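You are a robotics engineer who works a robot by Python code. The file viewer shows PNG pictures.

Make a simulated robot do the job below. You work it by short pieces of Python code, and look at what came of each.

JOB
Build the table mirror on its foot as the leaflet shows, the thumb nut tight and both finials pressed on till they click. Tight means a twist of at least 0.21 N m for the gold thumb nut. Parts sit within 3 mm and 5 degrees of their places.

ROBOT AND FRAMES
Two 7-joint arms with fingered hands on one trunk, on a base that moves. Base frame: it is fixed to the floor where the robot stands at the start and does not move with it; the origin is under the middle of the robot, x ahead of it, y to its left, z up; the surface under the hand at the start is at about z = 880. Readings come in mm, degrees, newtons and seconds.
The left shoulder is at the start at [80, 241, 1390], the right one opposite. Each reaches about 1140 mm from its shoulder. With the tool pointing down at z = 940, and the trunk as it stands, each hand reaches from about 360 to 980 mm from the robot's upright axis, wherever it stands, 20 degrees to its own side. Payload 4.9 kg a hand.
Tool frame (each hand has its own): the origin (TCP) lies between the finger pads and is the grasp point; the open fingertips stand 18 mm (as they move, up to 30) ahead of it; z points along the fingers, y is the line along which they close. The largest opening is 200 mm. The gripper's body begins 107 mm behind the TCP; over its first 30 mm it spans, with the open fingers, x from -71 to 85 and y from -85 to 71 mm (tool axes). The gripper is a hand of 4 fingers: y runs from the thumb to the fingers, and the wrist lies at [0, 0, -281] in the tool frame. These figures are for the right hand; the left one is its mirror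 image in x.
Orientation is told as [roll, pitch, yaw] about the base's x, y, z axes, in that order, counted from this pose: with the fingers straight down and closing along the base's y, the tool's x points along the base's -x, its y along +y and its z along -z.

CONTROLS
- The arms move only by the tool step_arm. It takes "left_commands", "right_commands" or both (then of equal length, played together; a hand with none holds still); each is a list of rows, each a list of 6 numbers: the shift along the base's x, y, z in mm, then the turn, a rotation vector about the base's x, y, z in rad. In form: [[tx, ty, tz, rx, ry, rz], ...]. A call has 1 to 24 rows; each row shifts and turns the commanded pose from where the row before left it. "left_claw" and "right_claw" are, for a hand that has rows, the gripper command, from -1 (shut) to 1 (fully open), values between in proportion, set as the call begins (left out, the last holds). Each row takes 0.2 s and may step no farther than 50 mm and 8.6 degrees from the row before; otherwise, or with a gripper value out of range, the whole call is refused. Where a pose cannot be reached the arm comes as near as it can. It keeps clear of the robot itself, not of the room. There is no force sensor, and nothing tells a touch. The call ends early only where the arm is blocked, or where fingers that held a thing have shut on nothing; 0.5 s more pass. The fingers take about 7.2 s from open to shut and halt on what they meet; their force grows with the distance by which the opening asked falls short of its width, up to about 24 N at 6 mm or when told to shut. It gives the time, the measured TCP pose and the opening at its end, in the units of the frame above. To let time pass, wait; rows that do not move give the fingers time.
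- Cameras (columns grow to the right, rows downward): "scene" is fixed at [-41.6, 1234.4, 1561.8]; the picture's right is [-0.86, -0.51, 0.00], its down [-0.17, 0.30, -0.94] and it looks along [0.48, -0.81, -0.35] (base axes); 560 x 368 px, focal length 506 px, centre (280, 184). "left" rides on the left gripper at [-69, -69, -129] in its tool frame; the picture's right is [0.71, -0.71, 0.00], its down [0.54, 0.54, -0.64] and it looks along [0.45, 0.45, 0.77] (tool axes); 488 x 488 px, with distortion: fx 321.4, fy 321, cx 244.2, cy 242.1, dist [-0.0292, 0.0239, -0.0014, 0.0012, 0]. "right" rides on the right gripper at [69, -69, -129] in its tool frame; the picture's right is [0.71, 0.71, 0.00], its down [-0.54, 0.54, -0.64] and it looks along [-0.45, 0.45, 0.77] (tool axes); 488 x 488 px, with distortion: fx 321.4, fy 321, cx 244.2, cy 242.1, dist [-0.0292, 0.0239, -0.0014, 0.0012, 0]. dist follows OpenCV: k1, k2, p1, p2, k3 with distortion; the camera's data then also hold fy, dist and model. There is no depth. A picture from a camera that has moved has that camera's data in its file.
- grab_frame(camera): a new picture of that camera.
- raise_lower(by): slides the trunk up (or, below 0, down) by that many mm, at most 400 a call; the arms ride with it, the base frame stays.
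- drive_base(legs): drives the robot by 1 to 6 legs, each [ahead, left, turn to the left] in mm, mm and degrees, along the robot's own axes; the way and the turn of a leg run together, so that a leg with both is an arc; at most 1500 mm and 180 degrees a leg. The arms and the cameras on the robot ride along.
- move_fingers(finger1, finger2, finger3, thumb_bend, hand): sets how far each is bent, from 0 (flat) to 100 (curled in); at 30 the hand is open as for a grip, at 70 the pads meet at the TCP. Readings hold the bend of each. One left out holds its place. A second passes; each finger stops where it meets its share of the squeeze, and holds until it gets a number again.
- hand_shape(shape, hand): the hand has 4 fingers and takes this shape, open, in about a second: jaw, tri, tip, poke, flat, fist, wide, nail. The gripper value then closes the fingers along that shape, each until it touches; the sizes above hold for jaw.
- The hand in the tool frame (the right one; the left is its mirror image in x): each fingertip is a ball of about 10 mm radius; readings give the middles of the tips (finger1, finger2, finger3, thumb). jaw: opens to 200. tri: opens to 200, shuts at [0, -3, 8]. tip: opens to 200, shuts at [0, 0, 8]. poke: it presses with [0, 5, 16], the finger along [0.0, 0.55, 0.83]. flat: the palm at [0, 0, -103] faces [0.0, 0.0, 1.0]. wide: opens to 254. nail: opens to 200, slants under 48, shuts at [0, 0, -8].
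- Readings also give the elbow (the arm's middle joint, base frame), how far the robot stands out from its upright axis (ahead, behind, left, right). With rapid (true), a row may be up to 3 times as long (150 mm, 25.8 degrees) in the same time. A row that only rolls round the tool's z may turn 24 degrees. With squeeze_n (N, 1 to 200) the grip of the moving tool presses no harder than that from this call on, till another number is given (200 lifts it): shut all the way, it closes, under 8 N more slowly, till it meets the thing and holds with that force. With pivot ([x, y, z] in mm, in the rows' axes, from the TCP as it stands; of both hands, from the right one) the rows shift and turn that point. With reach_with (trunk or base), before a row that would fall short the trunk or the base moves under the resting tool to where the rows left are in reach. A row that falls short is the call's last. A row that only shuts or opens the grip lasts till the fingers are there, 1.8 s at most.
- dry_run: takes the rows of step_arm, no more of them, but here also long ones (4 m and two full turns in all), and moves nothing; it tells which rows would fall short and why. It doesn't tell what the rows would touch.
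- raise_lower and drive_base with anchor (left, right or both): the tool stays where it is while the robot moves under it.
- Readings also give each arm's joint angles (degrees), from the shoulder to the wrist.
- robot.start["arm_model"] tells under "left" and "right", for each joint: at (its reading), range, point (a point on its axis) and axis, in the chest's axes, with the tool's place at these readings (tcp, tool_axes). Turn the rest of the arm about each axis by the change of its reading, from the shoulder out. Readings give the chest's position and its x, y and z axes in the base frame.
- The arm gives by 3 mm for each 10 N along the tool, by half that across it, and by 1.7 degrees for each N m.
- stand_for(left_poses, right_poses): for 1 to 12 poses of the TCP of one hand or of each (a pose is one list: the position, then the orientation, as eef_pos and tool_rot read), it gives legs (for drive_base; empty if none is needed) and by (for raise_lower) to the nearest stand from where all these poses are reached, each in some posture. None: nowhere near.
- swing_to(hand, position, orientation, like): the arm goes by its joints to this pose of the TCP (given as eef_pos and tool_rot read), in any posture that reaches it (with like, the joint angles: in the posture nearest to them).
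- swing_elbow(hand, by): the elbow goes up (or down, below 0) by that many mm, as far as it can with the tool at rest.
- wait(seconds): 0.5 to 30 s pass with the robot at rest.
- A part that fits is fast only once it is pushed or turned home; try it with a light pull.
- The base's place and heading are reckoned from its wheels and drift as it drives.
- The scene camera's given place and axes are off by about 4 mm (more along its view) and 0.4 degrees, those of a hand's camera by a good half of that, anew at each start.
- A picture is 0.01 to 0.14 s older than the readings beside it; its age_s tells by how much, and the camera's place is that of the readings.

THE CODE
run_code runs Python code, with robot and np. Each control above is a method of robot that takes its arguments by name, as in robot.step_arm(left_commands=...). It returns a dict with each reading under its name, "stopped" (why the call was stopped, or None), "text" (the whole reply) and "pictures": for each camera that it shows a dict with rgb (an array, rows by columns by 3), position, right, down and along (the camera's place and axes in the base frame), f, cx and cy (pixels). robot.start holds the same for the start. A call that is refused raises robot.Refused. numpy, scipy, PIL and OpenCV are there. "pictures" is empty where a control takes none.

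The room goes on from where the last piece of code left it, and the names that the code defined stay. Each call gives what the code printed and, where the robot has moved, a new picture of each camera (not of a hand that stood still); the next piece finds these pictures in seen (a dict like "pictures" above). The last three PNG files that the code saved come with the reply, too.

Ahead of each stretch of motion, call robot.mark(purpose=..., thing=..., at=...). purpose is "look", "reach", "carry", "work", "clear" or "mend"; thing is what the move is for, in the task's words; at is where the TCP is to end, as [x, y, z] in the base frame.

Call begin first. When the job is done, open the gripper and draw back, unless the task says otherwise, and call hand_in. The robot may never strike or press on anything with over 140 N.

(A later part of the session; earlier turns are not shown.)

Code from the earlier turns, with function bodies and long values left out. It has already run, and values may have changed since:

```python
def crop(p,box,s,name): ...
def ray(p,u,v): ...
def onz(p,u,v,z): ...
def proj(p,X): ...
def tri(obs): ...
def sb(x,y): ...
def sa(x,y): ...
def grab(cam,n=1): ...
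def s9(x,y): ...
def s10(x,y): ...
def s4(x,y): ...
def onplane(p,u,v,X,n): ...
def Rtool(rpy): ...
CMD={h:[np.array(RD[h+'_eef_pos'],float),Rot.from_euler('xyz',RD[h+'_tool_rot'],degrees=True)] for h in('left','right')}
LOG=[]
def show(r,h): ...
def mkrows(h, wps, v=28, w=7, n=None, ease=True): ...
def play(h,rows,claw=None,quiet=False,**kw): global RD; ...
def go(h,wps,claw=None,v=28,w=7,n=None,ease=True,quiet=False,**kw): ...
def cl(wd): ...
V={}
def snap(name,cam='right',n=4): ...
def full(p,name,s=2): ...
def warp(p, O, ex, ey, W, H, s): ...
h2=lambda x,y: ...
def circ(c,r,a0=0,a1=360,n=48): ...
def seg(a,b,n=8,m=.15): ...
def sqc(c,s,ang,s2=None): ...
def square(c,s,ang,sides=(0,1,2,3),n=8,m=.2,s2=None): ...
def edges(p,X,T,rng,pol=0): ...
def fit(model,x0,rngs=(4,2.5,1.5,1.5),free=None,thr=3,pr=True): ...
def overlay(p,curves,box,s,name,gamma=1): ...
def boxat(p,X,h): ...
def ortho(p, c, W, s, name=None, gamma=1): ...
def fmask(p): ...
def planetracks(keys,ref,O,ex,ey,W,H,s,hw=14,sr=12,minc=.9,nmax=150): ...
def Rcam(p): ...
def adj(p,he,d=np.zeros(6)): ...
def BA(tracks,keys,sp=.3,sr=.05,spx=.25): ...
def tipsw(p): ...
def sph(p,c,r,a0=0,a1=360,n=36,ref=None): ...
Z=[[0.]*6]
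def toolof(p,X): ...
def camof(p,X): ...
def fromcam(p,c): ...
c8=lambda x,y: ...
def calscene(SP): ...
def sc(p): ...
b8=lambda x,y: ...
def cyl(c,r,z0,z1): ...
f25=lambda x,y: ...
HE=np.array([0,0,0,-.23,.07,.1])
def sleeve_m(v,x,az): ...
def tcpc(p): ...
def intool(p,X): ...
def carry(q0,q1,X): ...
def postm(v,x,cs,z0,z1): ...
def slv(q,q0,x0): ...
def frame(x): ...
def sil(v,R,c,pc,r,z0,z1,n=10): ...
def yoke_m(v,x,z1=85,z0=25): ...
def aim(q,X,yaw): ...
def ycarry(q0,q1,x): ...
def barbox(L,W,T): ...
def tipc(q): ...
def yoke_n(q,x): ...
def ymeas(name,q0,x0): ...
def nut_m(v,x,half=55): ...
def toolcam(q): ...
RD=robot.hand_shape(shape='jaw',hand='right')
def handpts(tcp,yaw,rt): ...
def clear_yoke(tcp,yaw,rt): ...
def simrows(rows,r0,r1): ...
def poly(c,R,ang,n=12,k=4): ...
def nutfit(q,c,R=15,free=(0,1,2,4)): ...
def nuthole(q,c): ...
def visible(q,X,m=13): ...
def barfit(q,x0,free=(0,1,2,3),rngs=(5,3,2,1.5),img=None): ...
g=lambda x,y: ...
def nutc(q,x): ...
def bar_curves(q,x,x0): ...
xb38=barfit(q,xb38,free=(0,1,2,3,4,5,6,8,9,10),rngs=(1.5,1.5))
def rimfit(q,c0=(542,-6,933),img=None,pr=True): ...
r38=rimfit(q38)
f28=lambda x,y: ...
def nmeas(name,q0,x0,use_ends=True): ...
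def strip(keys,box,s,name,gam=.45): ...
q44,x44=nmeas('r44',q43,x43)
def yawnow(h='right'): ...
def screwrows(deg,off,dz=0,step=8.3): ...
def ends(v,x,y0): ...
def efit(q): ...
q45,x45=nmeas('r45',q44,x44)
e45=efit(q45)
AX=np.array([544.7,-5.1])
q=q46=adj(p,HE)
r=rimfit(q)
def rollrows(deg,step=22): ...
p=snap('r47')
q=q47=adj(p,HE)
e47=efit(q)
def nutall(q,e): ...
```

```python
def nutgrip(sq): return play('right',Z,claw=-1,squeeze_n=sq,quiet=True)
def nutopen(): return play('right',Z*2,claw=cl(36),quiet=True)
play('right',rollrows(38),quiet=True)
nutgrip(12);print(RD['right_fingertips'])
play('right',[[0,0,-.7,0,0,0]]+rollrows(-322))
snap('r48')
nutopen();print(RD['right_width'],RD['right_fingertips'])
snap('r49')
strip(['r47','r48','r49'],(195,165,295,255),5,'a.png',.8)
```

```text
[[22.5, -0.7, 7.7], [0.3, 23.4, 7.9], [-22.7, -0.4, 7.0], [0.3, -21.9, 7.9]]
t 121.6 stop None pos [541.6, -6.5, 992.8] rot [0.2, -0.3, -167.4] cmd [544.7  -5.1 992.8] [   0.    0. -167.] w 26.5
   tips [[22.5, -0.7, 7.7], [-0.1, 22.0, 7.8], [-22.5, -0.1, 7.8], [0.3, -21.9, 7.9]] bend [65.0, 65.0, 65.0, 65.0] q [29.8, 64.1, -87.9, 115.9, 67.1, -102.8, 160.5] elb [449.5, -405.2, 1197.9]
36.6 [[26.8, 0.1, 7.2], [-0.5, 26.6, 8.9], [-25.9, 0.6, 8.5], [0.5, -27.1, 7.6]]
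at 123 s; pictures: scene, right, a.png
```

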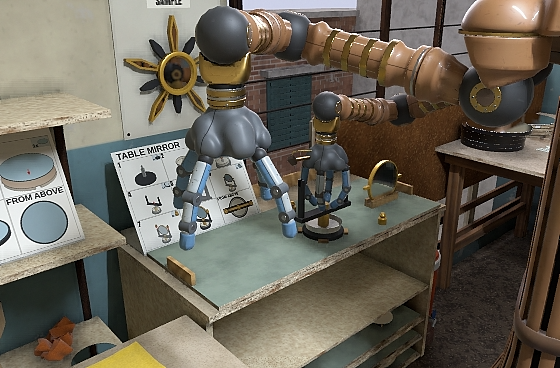

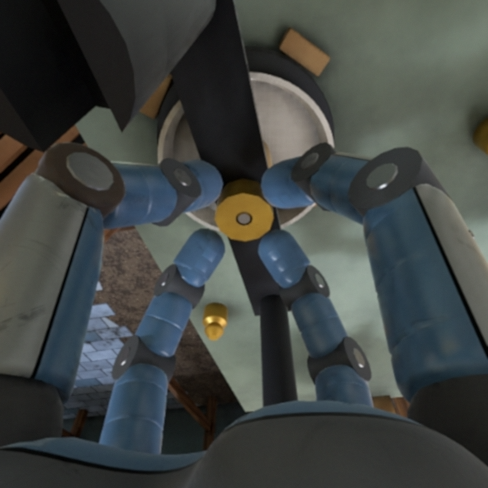

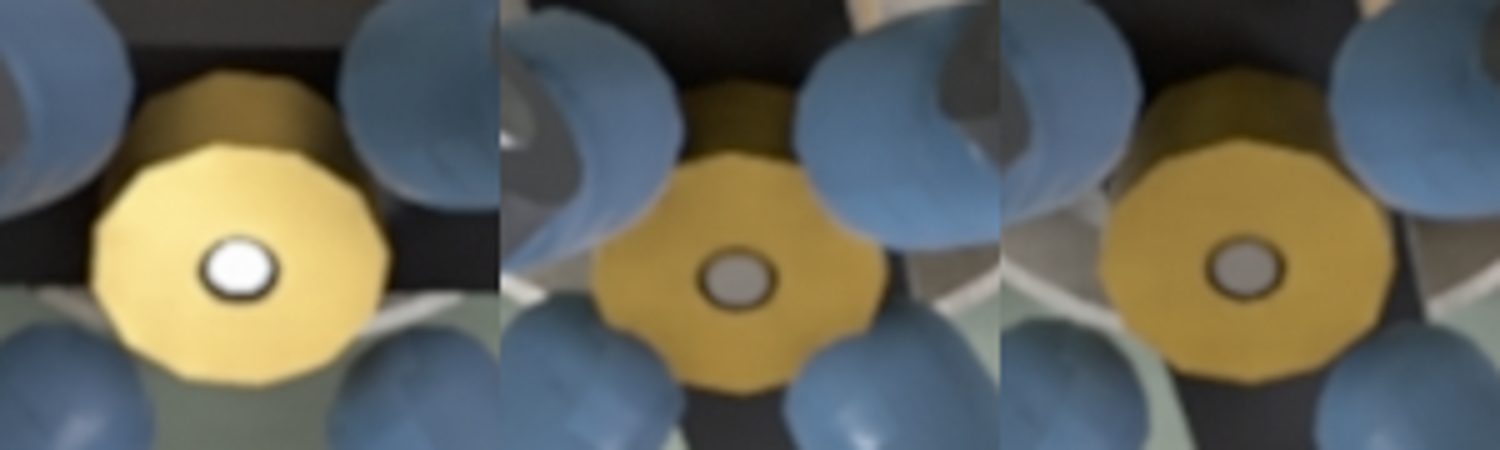

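```python
def nutstate(k,guess=0.):
    q=adj(V[k],HE);r=rimfit(q,pr=False);x=nutfit(q,np.r_[r[:2],tcpc(q)[2]-3],R=15.15)
    s=fit(lambda y:[(q,circ(y[:3],y[3],n=24),-1)],[x[0],x[1],x[2]+guess,2.9],free=[2,3],pr=False,rngs=(1.5,1,1))
    print(k,'stud over nut %.2f'%(s[2]-x[2]),'r %.2f'%s[3],'nut over rim %.2f'%(x[2]-r[2]),'rim tool',intool(q,r));return q,x,r
for k,gs in(('r46',-.7),('r47',-.7),('r49',0)): q,x,r=nutstate(k,gs)
def yawfit(q,a0=71.3,img=None):
    r=rimfit(q,pr=False);x0=np.r_[r+[0,.5,39.8],a0,0,0,xb38[6:]];F,R,c=frame(x0);k=np.sign((R.T@(q['position']-c))[0])
    def mod(x):
        F,R,c=frame(x);return [(q,F(l)) for l in sil(q,R,c,[-k*91.2,0],9.85,20,65,12)]+[(q,F(seg([k*35,-k*15.95,0],[k*75,-k*15.95,0],12,0)))]
    x=fit(mod,x0,free=[3,8],rngs=(6,3,2),pr=False)
    if img: overlay(q,[m[1] for m in mod(x)],(100,0,400,420),3,img,.7)
    return x[3]
print(yawfit(adj(V['r46'],HE)),yawfit(q,img='a.png'))
```

```text
nut [541.49, -3.19, 991.07, 15.15, 19.81] err 0.21 tool [1.16, -0.07, 2.12]
r46 stud over nut -0.51 r 2.88 nut over rim 57.75 rim tool [ 1.3  1.4 59.9]
nut [544.11, -3.96, 991.23, 15.15, 20.07] err 0.11 tool [1.92, -1.88, 2.62]
r47 stud over nut -0.63 r 3.01 nut over rim 58.82 rim tool [ 2.  -0.7 61.4]
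nut [541.41, -2.49, 990.8, 15.15, 0.55] err 0.20 tool [2.33, -1.46, 2.61]
r49 stud over nut 0.12 r 2.92 nut over rim 57.36 rim tool [ 2.2  0.1 60. ]
70.82375937242043 70.81289736534696
at 123 s; pictures: a.png
```

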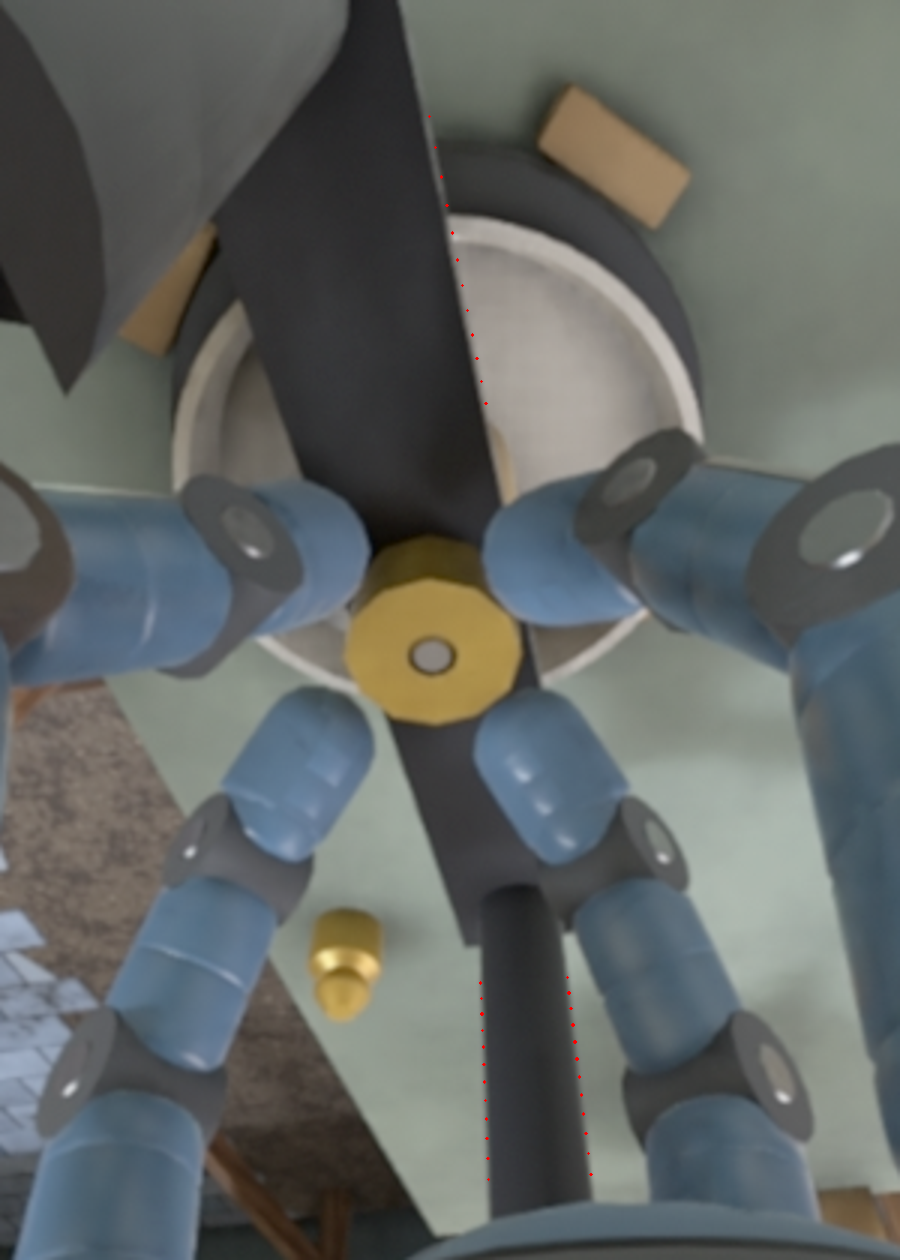

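```python
def stroke(name,dz,gs,sq=9):
    play('right',rollrows(328),quiet=True)
    nutgrip(sq)
    play('right',[[0,0,dz,0,0,0]]+rollrows(-328),quiet=True);print(RD['t'],RD['stopped'],RD['right_eef_pos'],RD['right_tool_rot'],RD['right_width'],CMD['right'][0])
    nutopen();snap(name);q,x,r=nutstate(name,gs);y=yawfit(q);print('yoke yaw',y);return y
y=stroke('r50',-.6,1.0)
if abs(y-70.8)<1.5: y=stroke('r51',-.9,2.0)
strip([k for k in('r49','r50','r51') if k in V],(205,170,285,255),6,'a.png',.8)
```

```text
132.0 None [542.4, -5.1, 991.1] [0.2, -0.2, -167.2] 24.2 [544.7  -5.1 992.2]
nut [542.69, -3.55, 990.73, 15.15, 28.99] err 0.19 tool [1.15, -1.08, 2.4]
r50 stud over nut 0.79 r 2.79 nut over rim 56.35 rim tool [ 0.8  0.4 58.8]
yoke yaw 70.69884480742367
142.4 None [542.3, -4.8, 991.8] [-0.1, -0.1, -167.3] 20.7 [544.7  -5.1 991.3]
nut [540.97, -3.96, 988.08, 15.15, 2.55] err 0.18 tool [0.82, -0.76, 3.19]
r51 stud over nut 2.06 r 2.76 nut over rim 55.08 rim tool [ 0.6  0.8 58.3]
yoke yaw 70.82651129965409
at 144 s; pictures: scene, a.png
```

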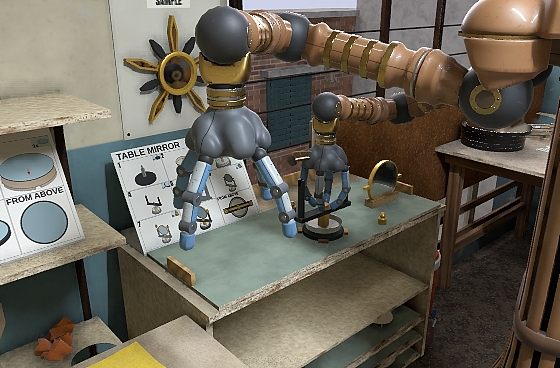

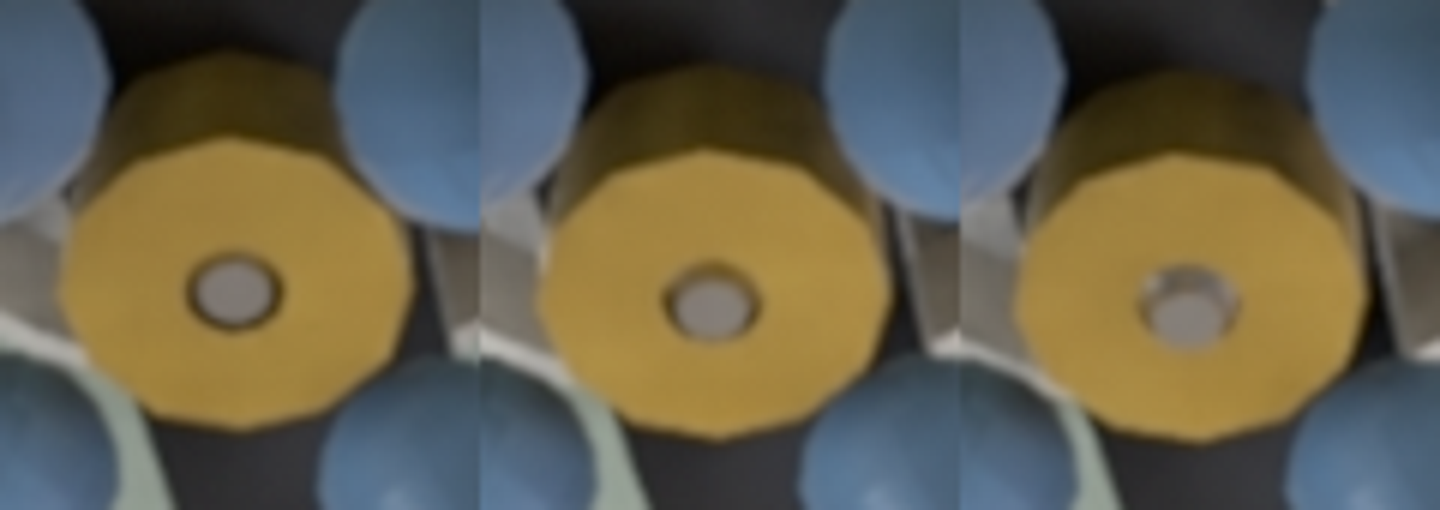

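```python
print([l['right_fingertips'] for l in LOG[-3:]])
play('right',[[0,0,-.6,0,0,0]]+rollrows(284))
snap('r52');q,x,r=nutstate('r52',2)
def gap(q,x,T=13.2):
    # nut's lower edge and the bar's near and far top edges, the bar taken as centred on the nut
    d=q['position']-x[:3];az=np.degrees(np.arctan2(d[1],d[0]));X,Tt=poly([x[0],x[1],0],15.15,x[4],k=6);a=np.degrees(np.arctan2(X[:,1]-x[1],X[:,0]-x[0]));m=abs((a-az+180)%360-180)<32
    zb=fit(lambda y:[(q,(X[m]+[0,0,y[0]],Tt[m]))],[x[2]-T],pr=False,thr=1,rngs=(1.5,1.5))[0]
    def mod(y):
        F,R,c=frame([x[0],x[1],y[0],y[1],0,0]);k=np.sign((R.T@d)[1])
        return [(q,F(seg([-9,k*15.95+y[2],0],[9,k*15.95+y[2],0],14,0))),(q,F(seg([-24,k*15.95+y[2],-13.4],[24,k*15.95+y[2],-13.4],14,0)))]+[(q,F(seg([s*30,-k*15.95+y[2],0],[s*48,-k*15.95+y[2],0],10,0))) for s in(1,-1)]
    y=fit(mod,[x[2]-15,71,0],free=[0,1],thr=1,rngs=(4,2,1.5));print('thick %.2f gap %.2f'%(x[2]-zb,zb-y[0]),'bar tool z',intool(q,[x[0],x[1],y[0]])[2]);return y
gap(q,x);gap(*nutstate('r47',-.7)[:2])
strip(['r47','r52'],(195,150,295,255),7,'a.png',.6)
```

```text
[[[21.5, 0.5, 9.0], [0.1, 22.3, 9.5], [-21.3, 0.5, 7.7], [-0.1, -21.0, 10.1]], [[21.7, -0.2, 9.4], [-1.6, 21.9, 9.2], [-21.2, -0.7, 7.0], [-0.1, -21.0, 10.1]], [[27.6, 0.4, 8.1], [-0.2, 28.2, 7.9], [-28.5, -0.4, 9.1], [-0.2, -28.5, 8.1]]]
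t 147.4 stop None pos [541.4, -6.5, 990.8] rot [0.3, 0.0, 117.0] cmd [544.7  -5.1 990.7] [  0.   0. 117.] w 36.3
   tips [[27.6, 0.4, 8.1], [-0.2, 28.2, 7.9], [-28.5, -0.4, 9.1], [-0.2, -28.5, 8.1]] bend [63.0, 63.0, 63.0, 63.0] q [26.7, 89.5, -105.3, 116.0, 82.6, -76.6, -116.9] elb [494.0, -405.7, 1376.0]
nut [543.87, -3.89, 988.87, 15.15, 1.7] err 0.13 tool [1.54, -2.09, 1.94]
r52 stud over nut 2.31 r 3.12 nut over rim 55.68 rim tool [ 1.4 -1.2 57.6]
fit [974.23, 70.97, 0.0] n 43 mad px 0.39
thick 13.90 gap 0.74 bar tool z 16.578575583961488
nut [544.11, -3.96, 991.23, 15.15, 20.07] err 0.11 tool [1.92, -1.88, 2.62]
r47 stud over nut -0.63 r 3.01 nut over rim 58.82 rim tool [ 2.  -0.7 61.4]
fit [973.36, 71.12, 0.0] n 43 mad px 0.26
thick 13.97 gap 3.91 bar tool z 20.494456484605738
at 147 s; pictures: scene, right, a.png
```

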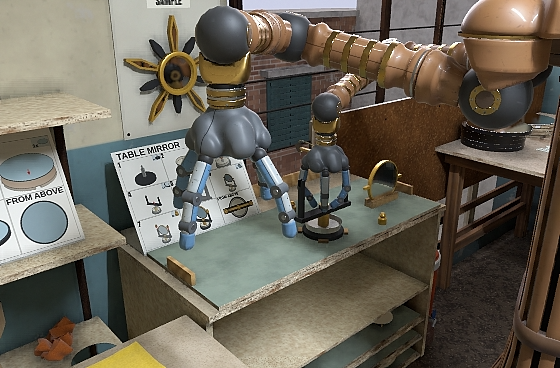

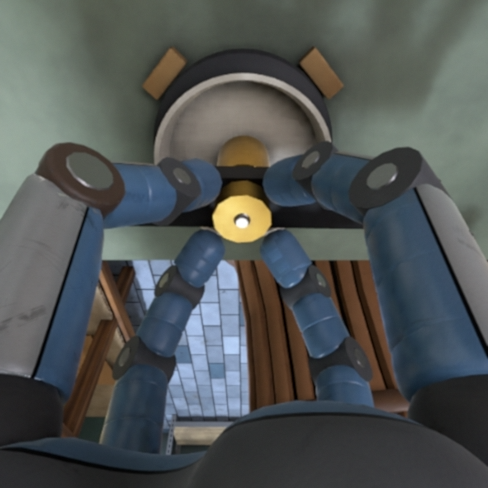

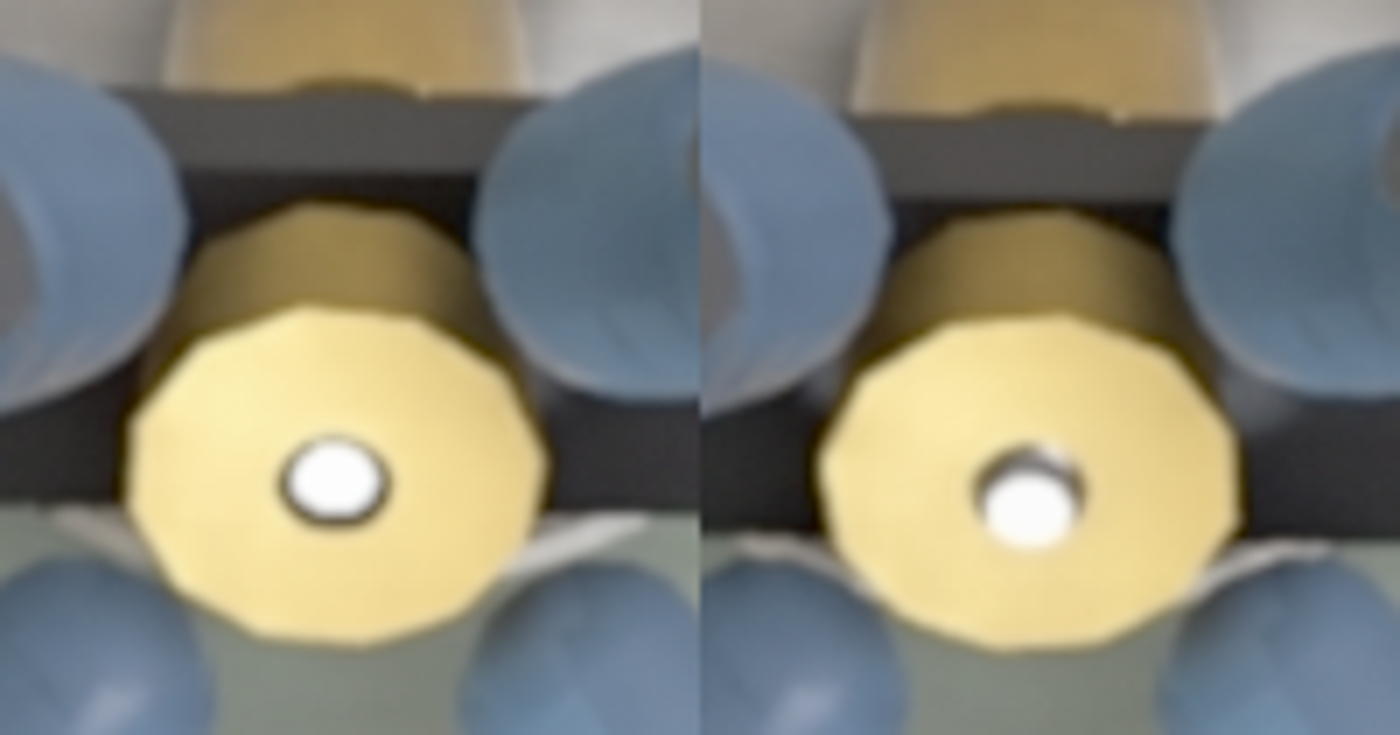

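```python
def anyyaw(q,a0=71.2,img=None):
    # yoke's heading from any hand yaw: posts and bar edges that are in view
    c=tcpc(q)+Rtool(q['rpy'])@np.array([1.2,-.6,17]);x0=np.r_[c,a0,0,0,xb38[6:]]
    return barfit(q,x0,free=(3,),rngs=(8,4,2),img=img)[3]
def postpx():
    s=grab('scene',2);a=s['rgb'][192:198,330:362].astype(float).mean((0,2));return s,a
def flat(q,a0):
    c=tcpc(q)+Rtool(q['rpy'])@np.array([1.2,-1.2,2.5])
    x=fit(lambda x:[m for i,m in enumerate(nutc(q,x)) if i not in(0,2)],[*c,q['rpy'][2]+225+a0,0,0,4,14],free=[0,1,2,3],thr=1,rngs=(4,2.5,1.5,1.5),pr=False);return x[3]-q['rpy'][2]-225
play('right',rollrows(44),quiet=True)
nutgrip(12);show(RD,'right');snap('t0');snap('u0','scene',2)
play('right',rollrows(-89,15));snap('t1');snap('u1','scene',2)
strip(['t0','t1'],(195,165,295,255),7,'a.png',.7);strip(['u0','u1'],(290,160,360,250),9,'b.png',1)
anyyaw(adj(V['t1'],HE),img='c.png')
```

```text
t 149.7 stop None pos [541.4, -5.5, 989.9] rot [0.0, -0.3, 161.1] cmd [544.7  -5.1 990.7] [  0.   0. 161.] w 26.2
   tips [[22.3, -0.6, 8.1], [-0.3, 21.7, 7.0], [-20.9, 0.0, 8.4], [-0.6, -21.4, 7.3]] bend [65.0, 65.0, 65.0, 64.0] q [26.4, 91.5, -106.1, 116.3, 83.9, -74.9, -160.6] elb [497.3, -403.6, 1386.6]
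t 151.6 stop None pos [541.7, -5.8, 989.6] rot [0.0, -0.2, 71.9] cmd [544.7  -5.1 990.7] [ 0.  0. 72.] w 25.7
   tips [[22.3, -0.6, 8.1], [0.1, 20.1, 7.3], [-20.9, 0.0, 8.4], [1.1, -20.7, 6.5]] bend [65.0, 66.0, 65.0, 65.0] q [27.7, 87.1, -103.3, 116.4, 81.1, -79.2, -71.9] elb [494.1, -413.9, 1355.5]
fit [541.99, -5.44, 972.69, 70.42, 0.0, 0.0, 31.91, 91.2, 9.88, 206.3, 13.44] n 59 mad px 0.50
at 152 s; pictures: scene, right, a.png, b.png, c.png
```

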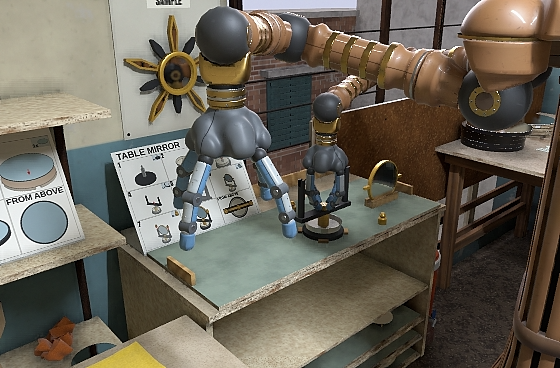

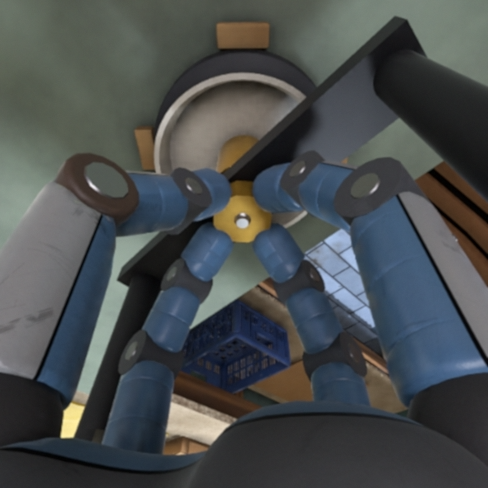

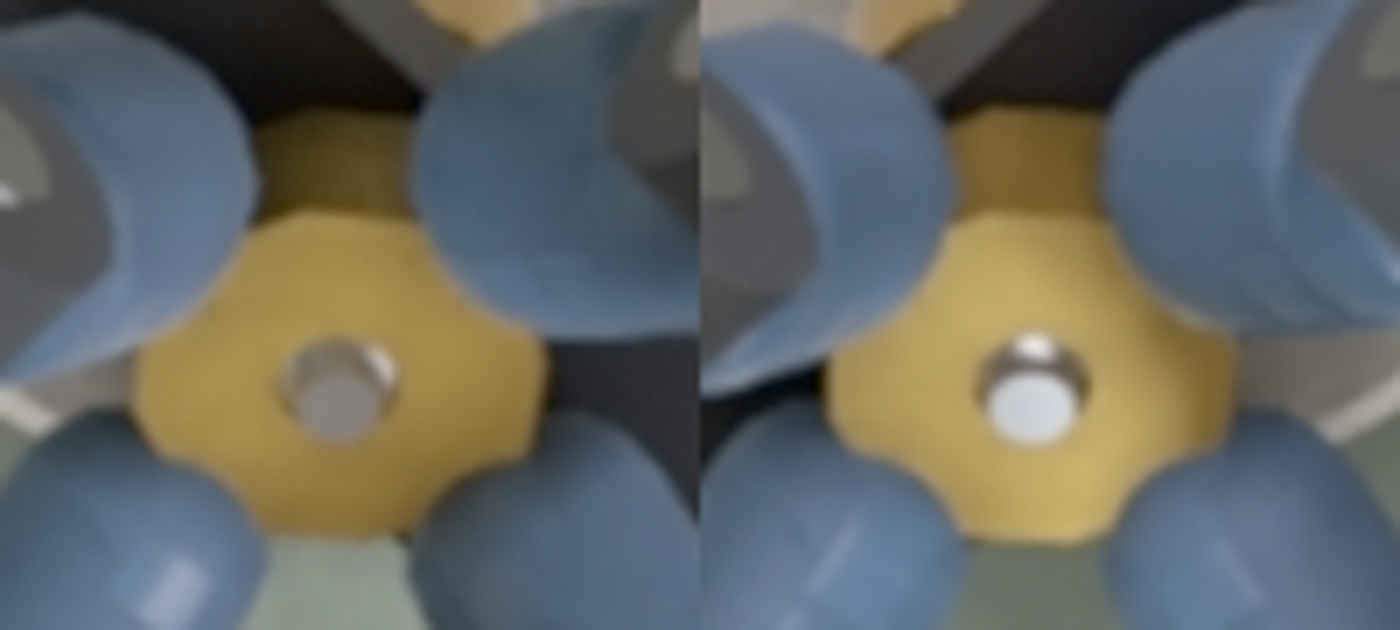

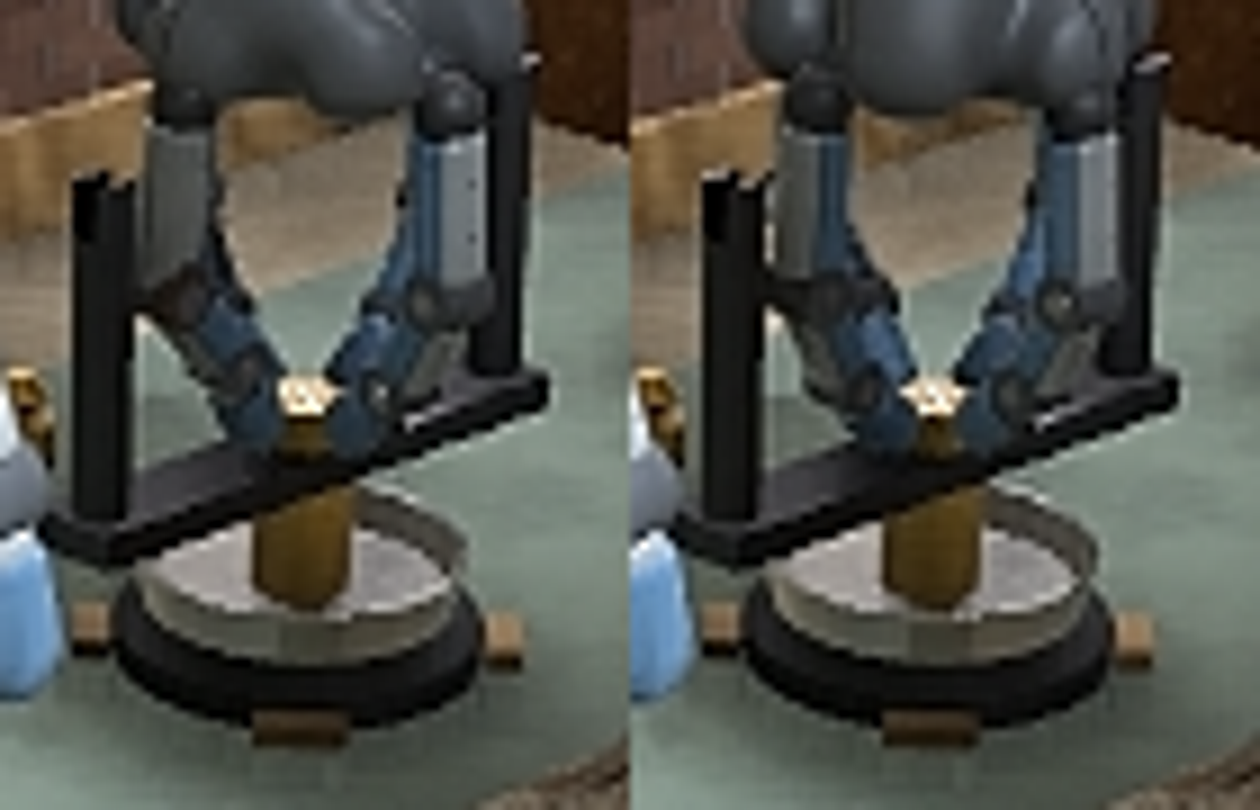

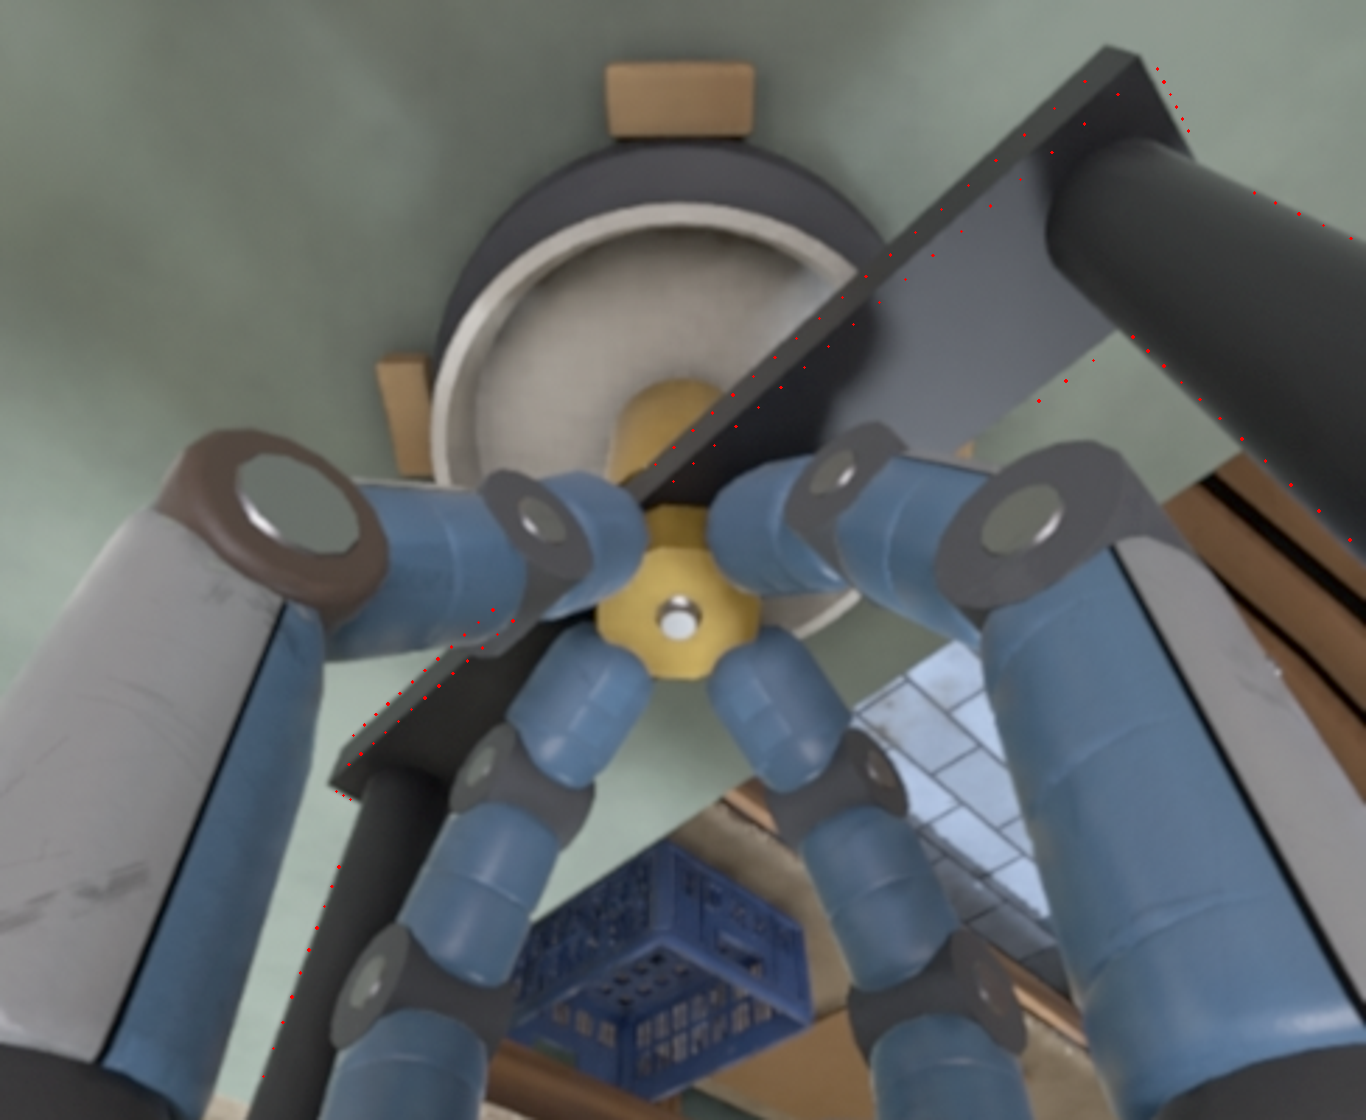

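```python
def yokeshift(k,ref='u0'):
    # sideways shift (px) of the near post in the scene picture
    f=lambda k:V[k]['rgb'][200:214,293:308].astype(float).mean((0,2))
    c=lambda a:((a.max()-a)**1*np.arange(len(a))*(a<a.max()-15)).sum()/((a.max()-a)*(a<a.max()-15)).sum()
    return c(f(k))-c(f(ref))
def tang(r): 
    t=np.array(r['right_fingertips']);return (t[0,1]-t[1,0]-t[2,1]+t[3,0])/4
TI=1;FL=[flat(adj(V['t0'],HE),-5),flat(adj(V['t1'],HE),-2)];print(FL,yokeshift('u1'))
def piece(deg,step=13,**kw):
    global TI
    TI+=1;r=play('right',rollrows(deg,step),quiet=True,**kw);snap('t%d'%TI);snap('u%d'%TI,'scene',2)
    FL.append(flat(adj(V['t%d'%TI],HE),FL[-1]));ys=yokeshift('u%d'%TI);lag=r['right_tool_rot'][2]-yawnow()
    print(TI,'yaw %.1f lag %.2f flat %.1f yoke %.2f tang %.2f'%(yawnow(),lag,FL[-1],ys,tang(r)),r['right_eef_pos'],r['right_width'],r['stopped'])
    return abs(ys)<.6 and abs(FL[-1]-FL[-2])<2.5 and lag<.2 and not r['stopped']
for i in range(6):
    if not piece(-39.8): break
strip(['t%d'%i for i in range(max(1,TI-2),TI+1)],(195,165,295,255),5,'a.png',.7);strip(['u0','u%d'%TI],(290,160,360,250),9,'b.png',1)
```

```text
[np.float64(-8.04260566757361), np.float64(-4.399983395288729)] 0.030061220470944505
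2 yaw 32.2 lag -0.20 flat -5.4 yoke 0.34 tang 0.27 [541.3, -5.8, 989.6] 25.2 None
3 yaw -7.6 lag -0.10 flat -4.1 yoke -0.00 tang 0.02 [541.9, -5.3, 989.7] 25.1 None
4 yaw -47.4 lag -0.20 flat -2.6 yoke -0.16 tang -0.62 [543.3, -5.8, 989.4] 25.3 None
5 yaw -87.2 lag -0.20 flat 4.9 yoke -0.30 tang -0.65 [542.4, -6.4, 989.5] 25.7 None
at 158 s; pictures: scene, right, a.png, b.png
```

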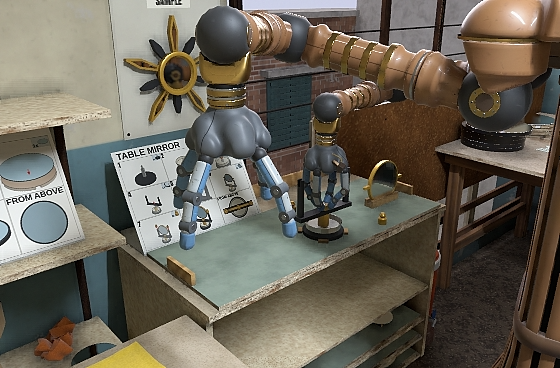

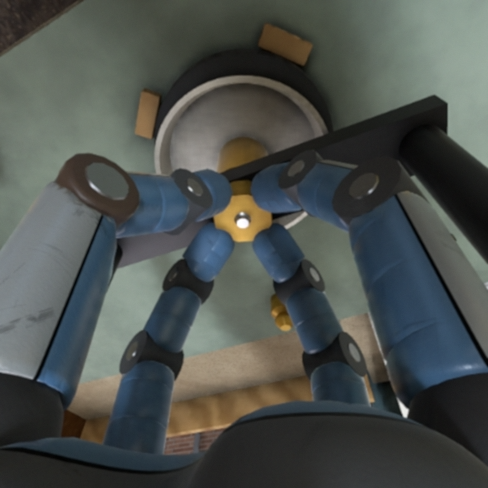

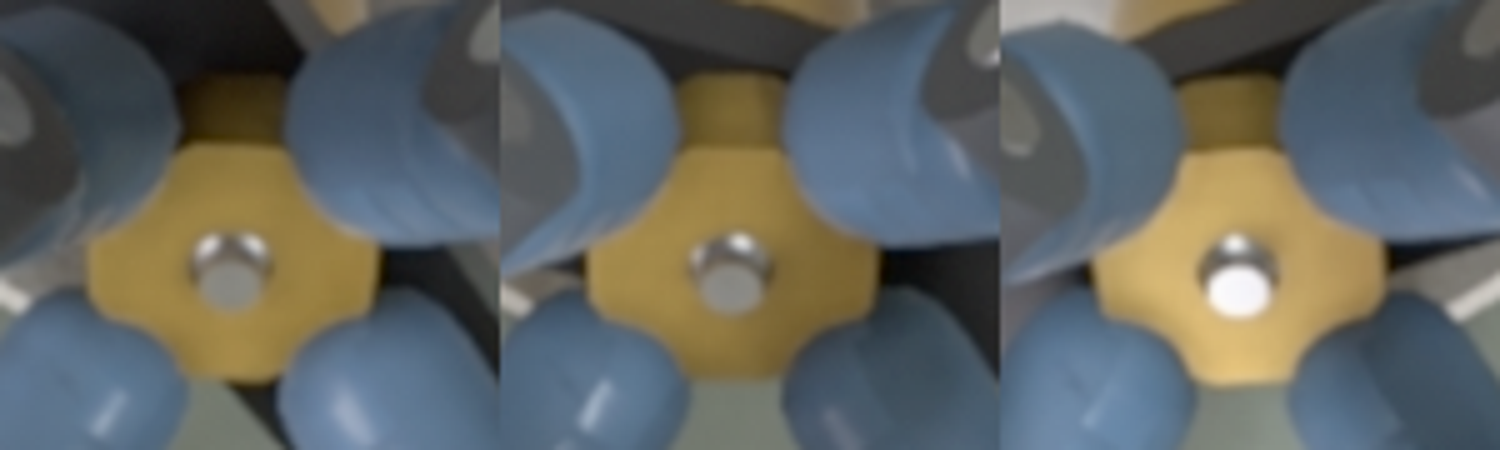

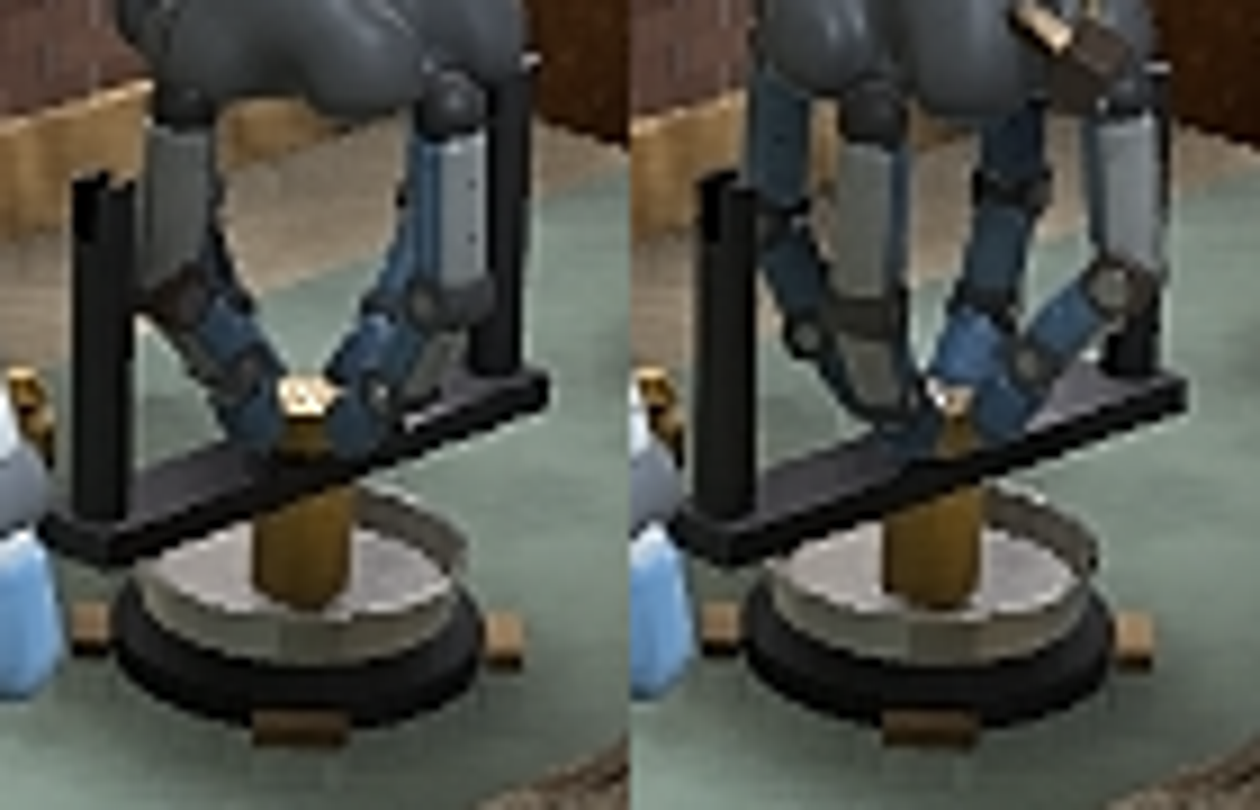

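```python
def anyyaw(q,a0=70.,img=None):
    r=rimfit(q,pr=False);x0=np.r_[r+[-.3,.5,39.8],a0,0,0,xb38[6:]]
    x=barfit(q,x0,free=(3,),rngs=(4,3,2));return barfit(q,x,free=(0,1,2,3),rngs=(2,1.5),img=img)[3]
print([anyyaw(adj(V[k],HE)) for k in('t1','t4','t5')])
piece(-15,6);print(RD['right_fingertips'])
print(anyyaw(adj(V['t6'],HE),68,img='c.png'))
strip(['t%d'%i for i in range(max(1,TI-2),TI+1)],(195,165,295,255),5,'a.png',.7);strip(['u0','u%d'%TI],(290,160,360,250),9,'b.png',1)
```

```text
fit [542.52, -4.98, 972.23, 71.27, 0.0, 0.0, 31.91, 91.2, 9.88, 206.3, 13.44] n 91 mad px 0.64
fit [543.06, -5.0, 972.48, 71.08, 0.0, 0.0, 31.91, 91.2, 9.88, 206.3, 13.44] n 98 mad px 0.20
fit [541.68, -4.7, 972.31, 69.58, 0.0, 0.0, 31.91, 91.2, 9.88, 206.3, 13.44] n 39 mad px 0.38
fit [542.41, -6.02, 969.9, 69.59, 0.0, 0.0, 31.91, 91.2, 9.88, 206.3, 13.44] n 41 mad px 0.10
fit [541.83, -5.78, 971.39, 69.5, 0.0, 0.0, 31.91, 91.2, 9.88, 206.3, 13.44] n 44 mad px 0.51
fit [542.29, -5.13, 970.32, 69.25, 0.0, 0.0, 31.91, 91.2, 9.88, 206.3, 13.44] n 43 mad px 0.12
[np.float64(71.0841876068517), np.float64(69.5937321404896), np.float64(69.25265725480503)]
6 yaw -102.2 lag 0.00 flat 6.9 yoke -0.28 tang -0.33 [542.4, -6.3, 989.4] 25.5 None
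[[21.2, -1.3, 8.3], [-0.3, 20.9, 6.6], [-21.0, 0.8, 8.5], [0.5, -21.0, 7.0]]
fit [541.59, -5.58, 972.7, 69.33, 0.0, 0.0, 31.91, 91.2, 9.88, 206.3, 13.44] n 53 mad px 0.63
fit [541.12, -5.04, 973.27, 69.04, 0.0, 0.0, 31.91, 91.2, 9.88, 206.3, 13.44] n 52 mad px 0.22
69.04412246325722
at 159 s; pictures: scene, right, c.png, a.png, b.png
```

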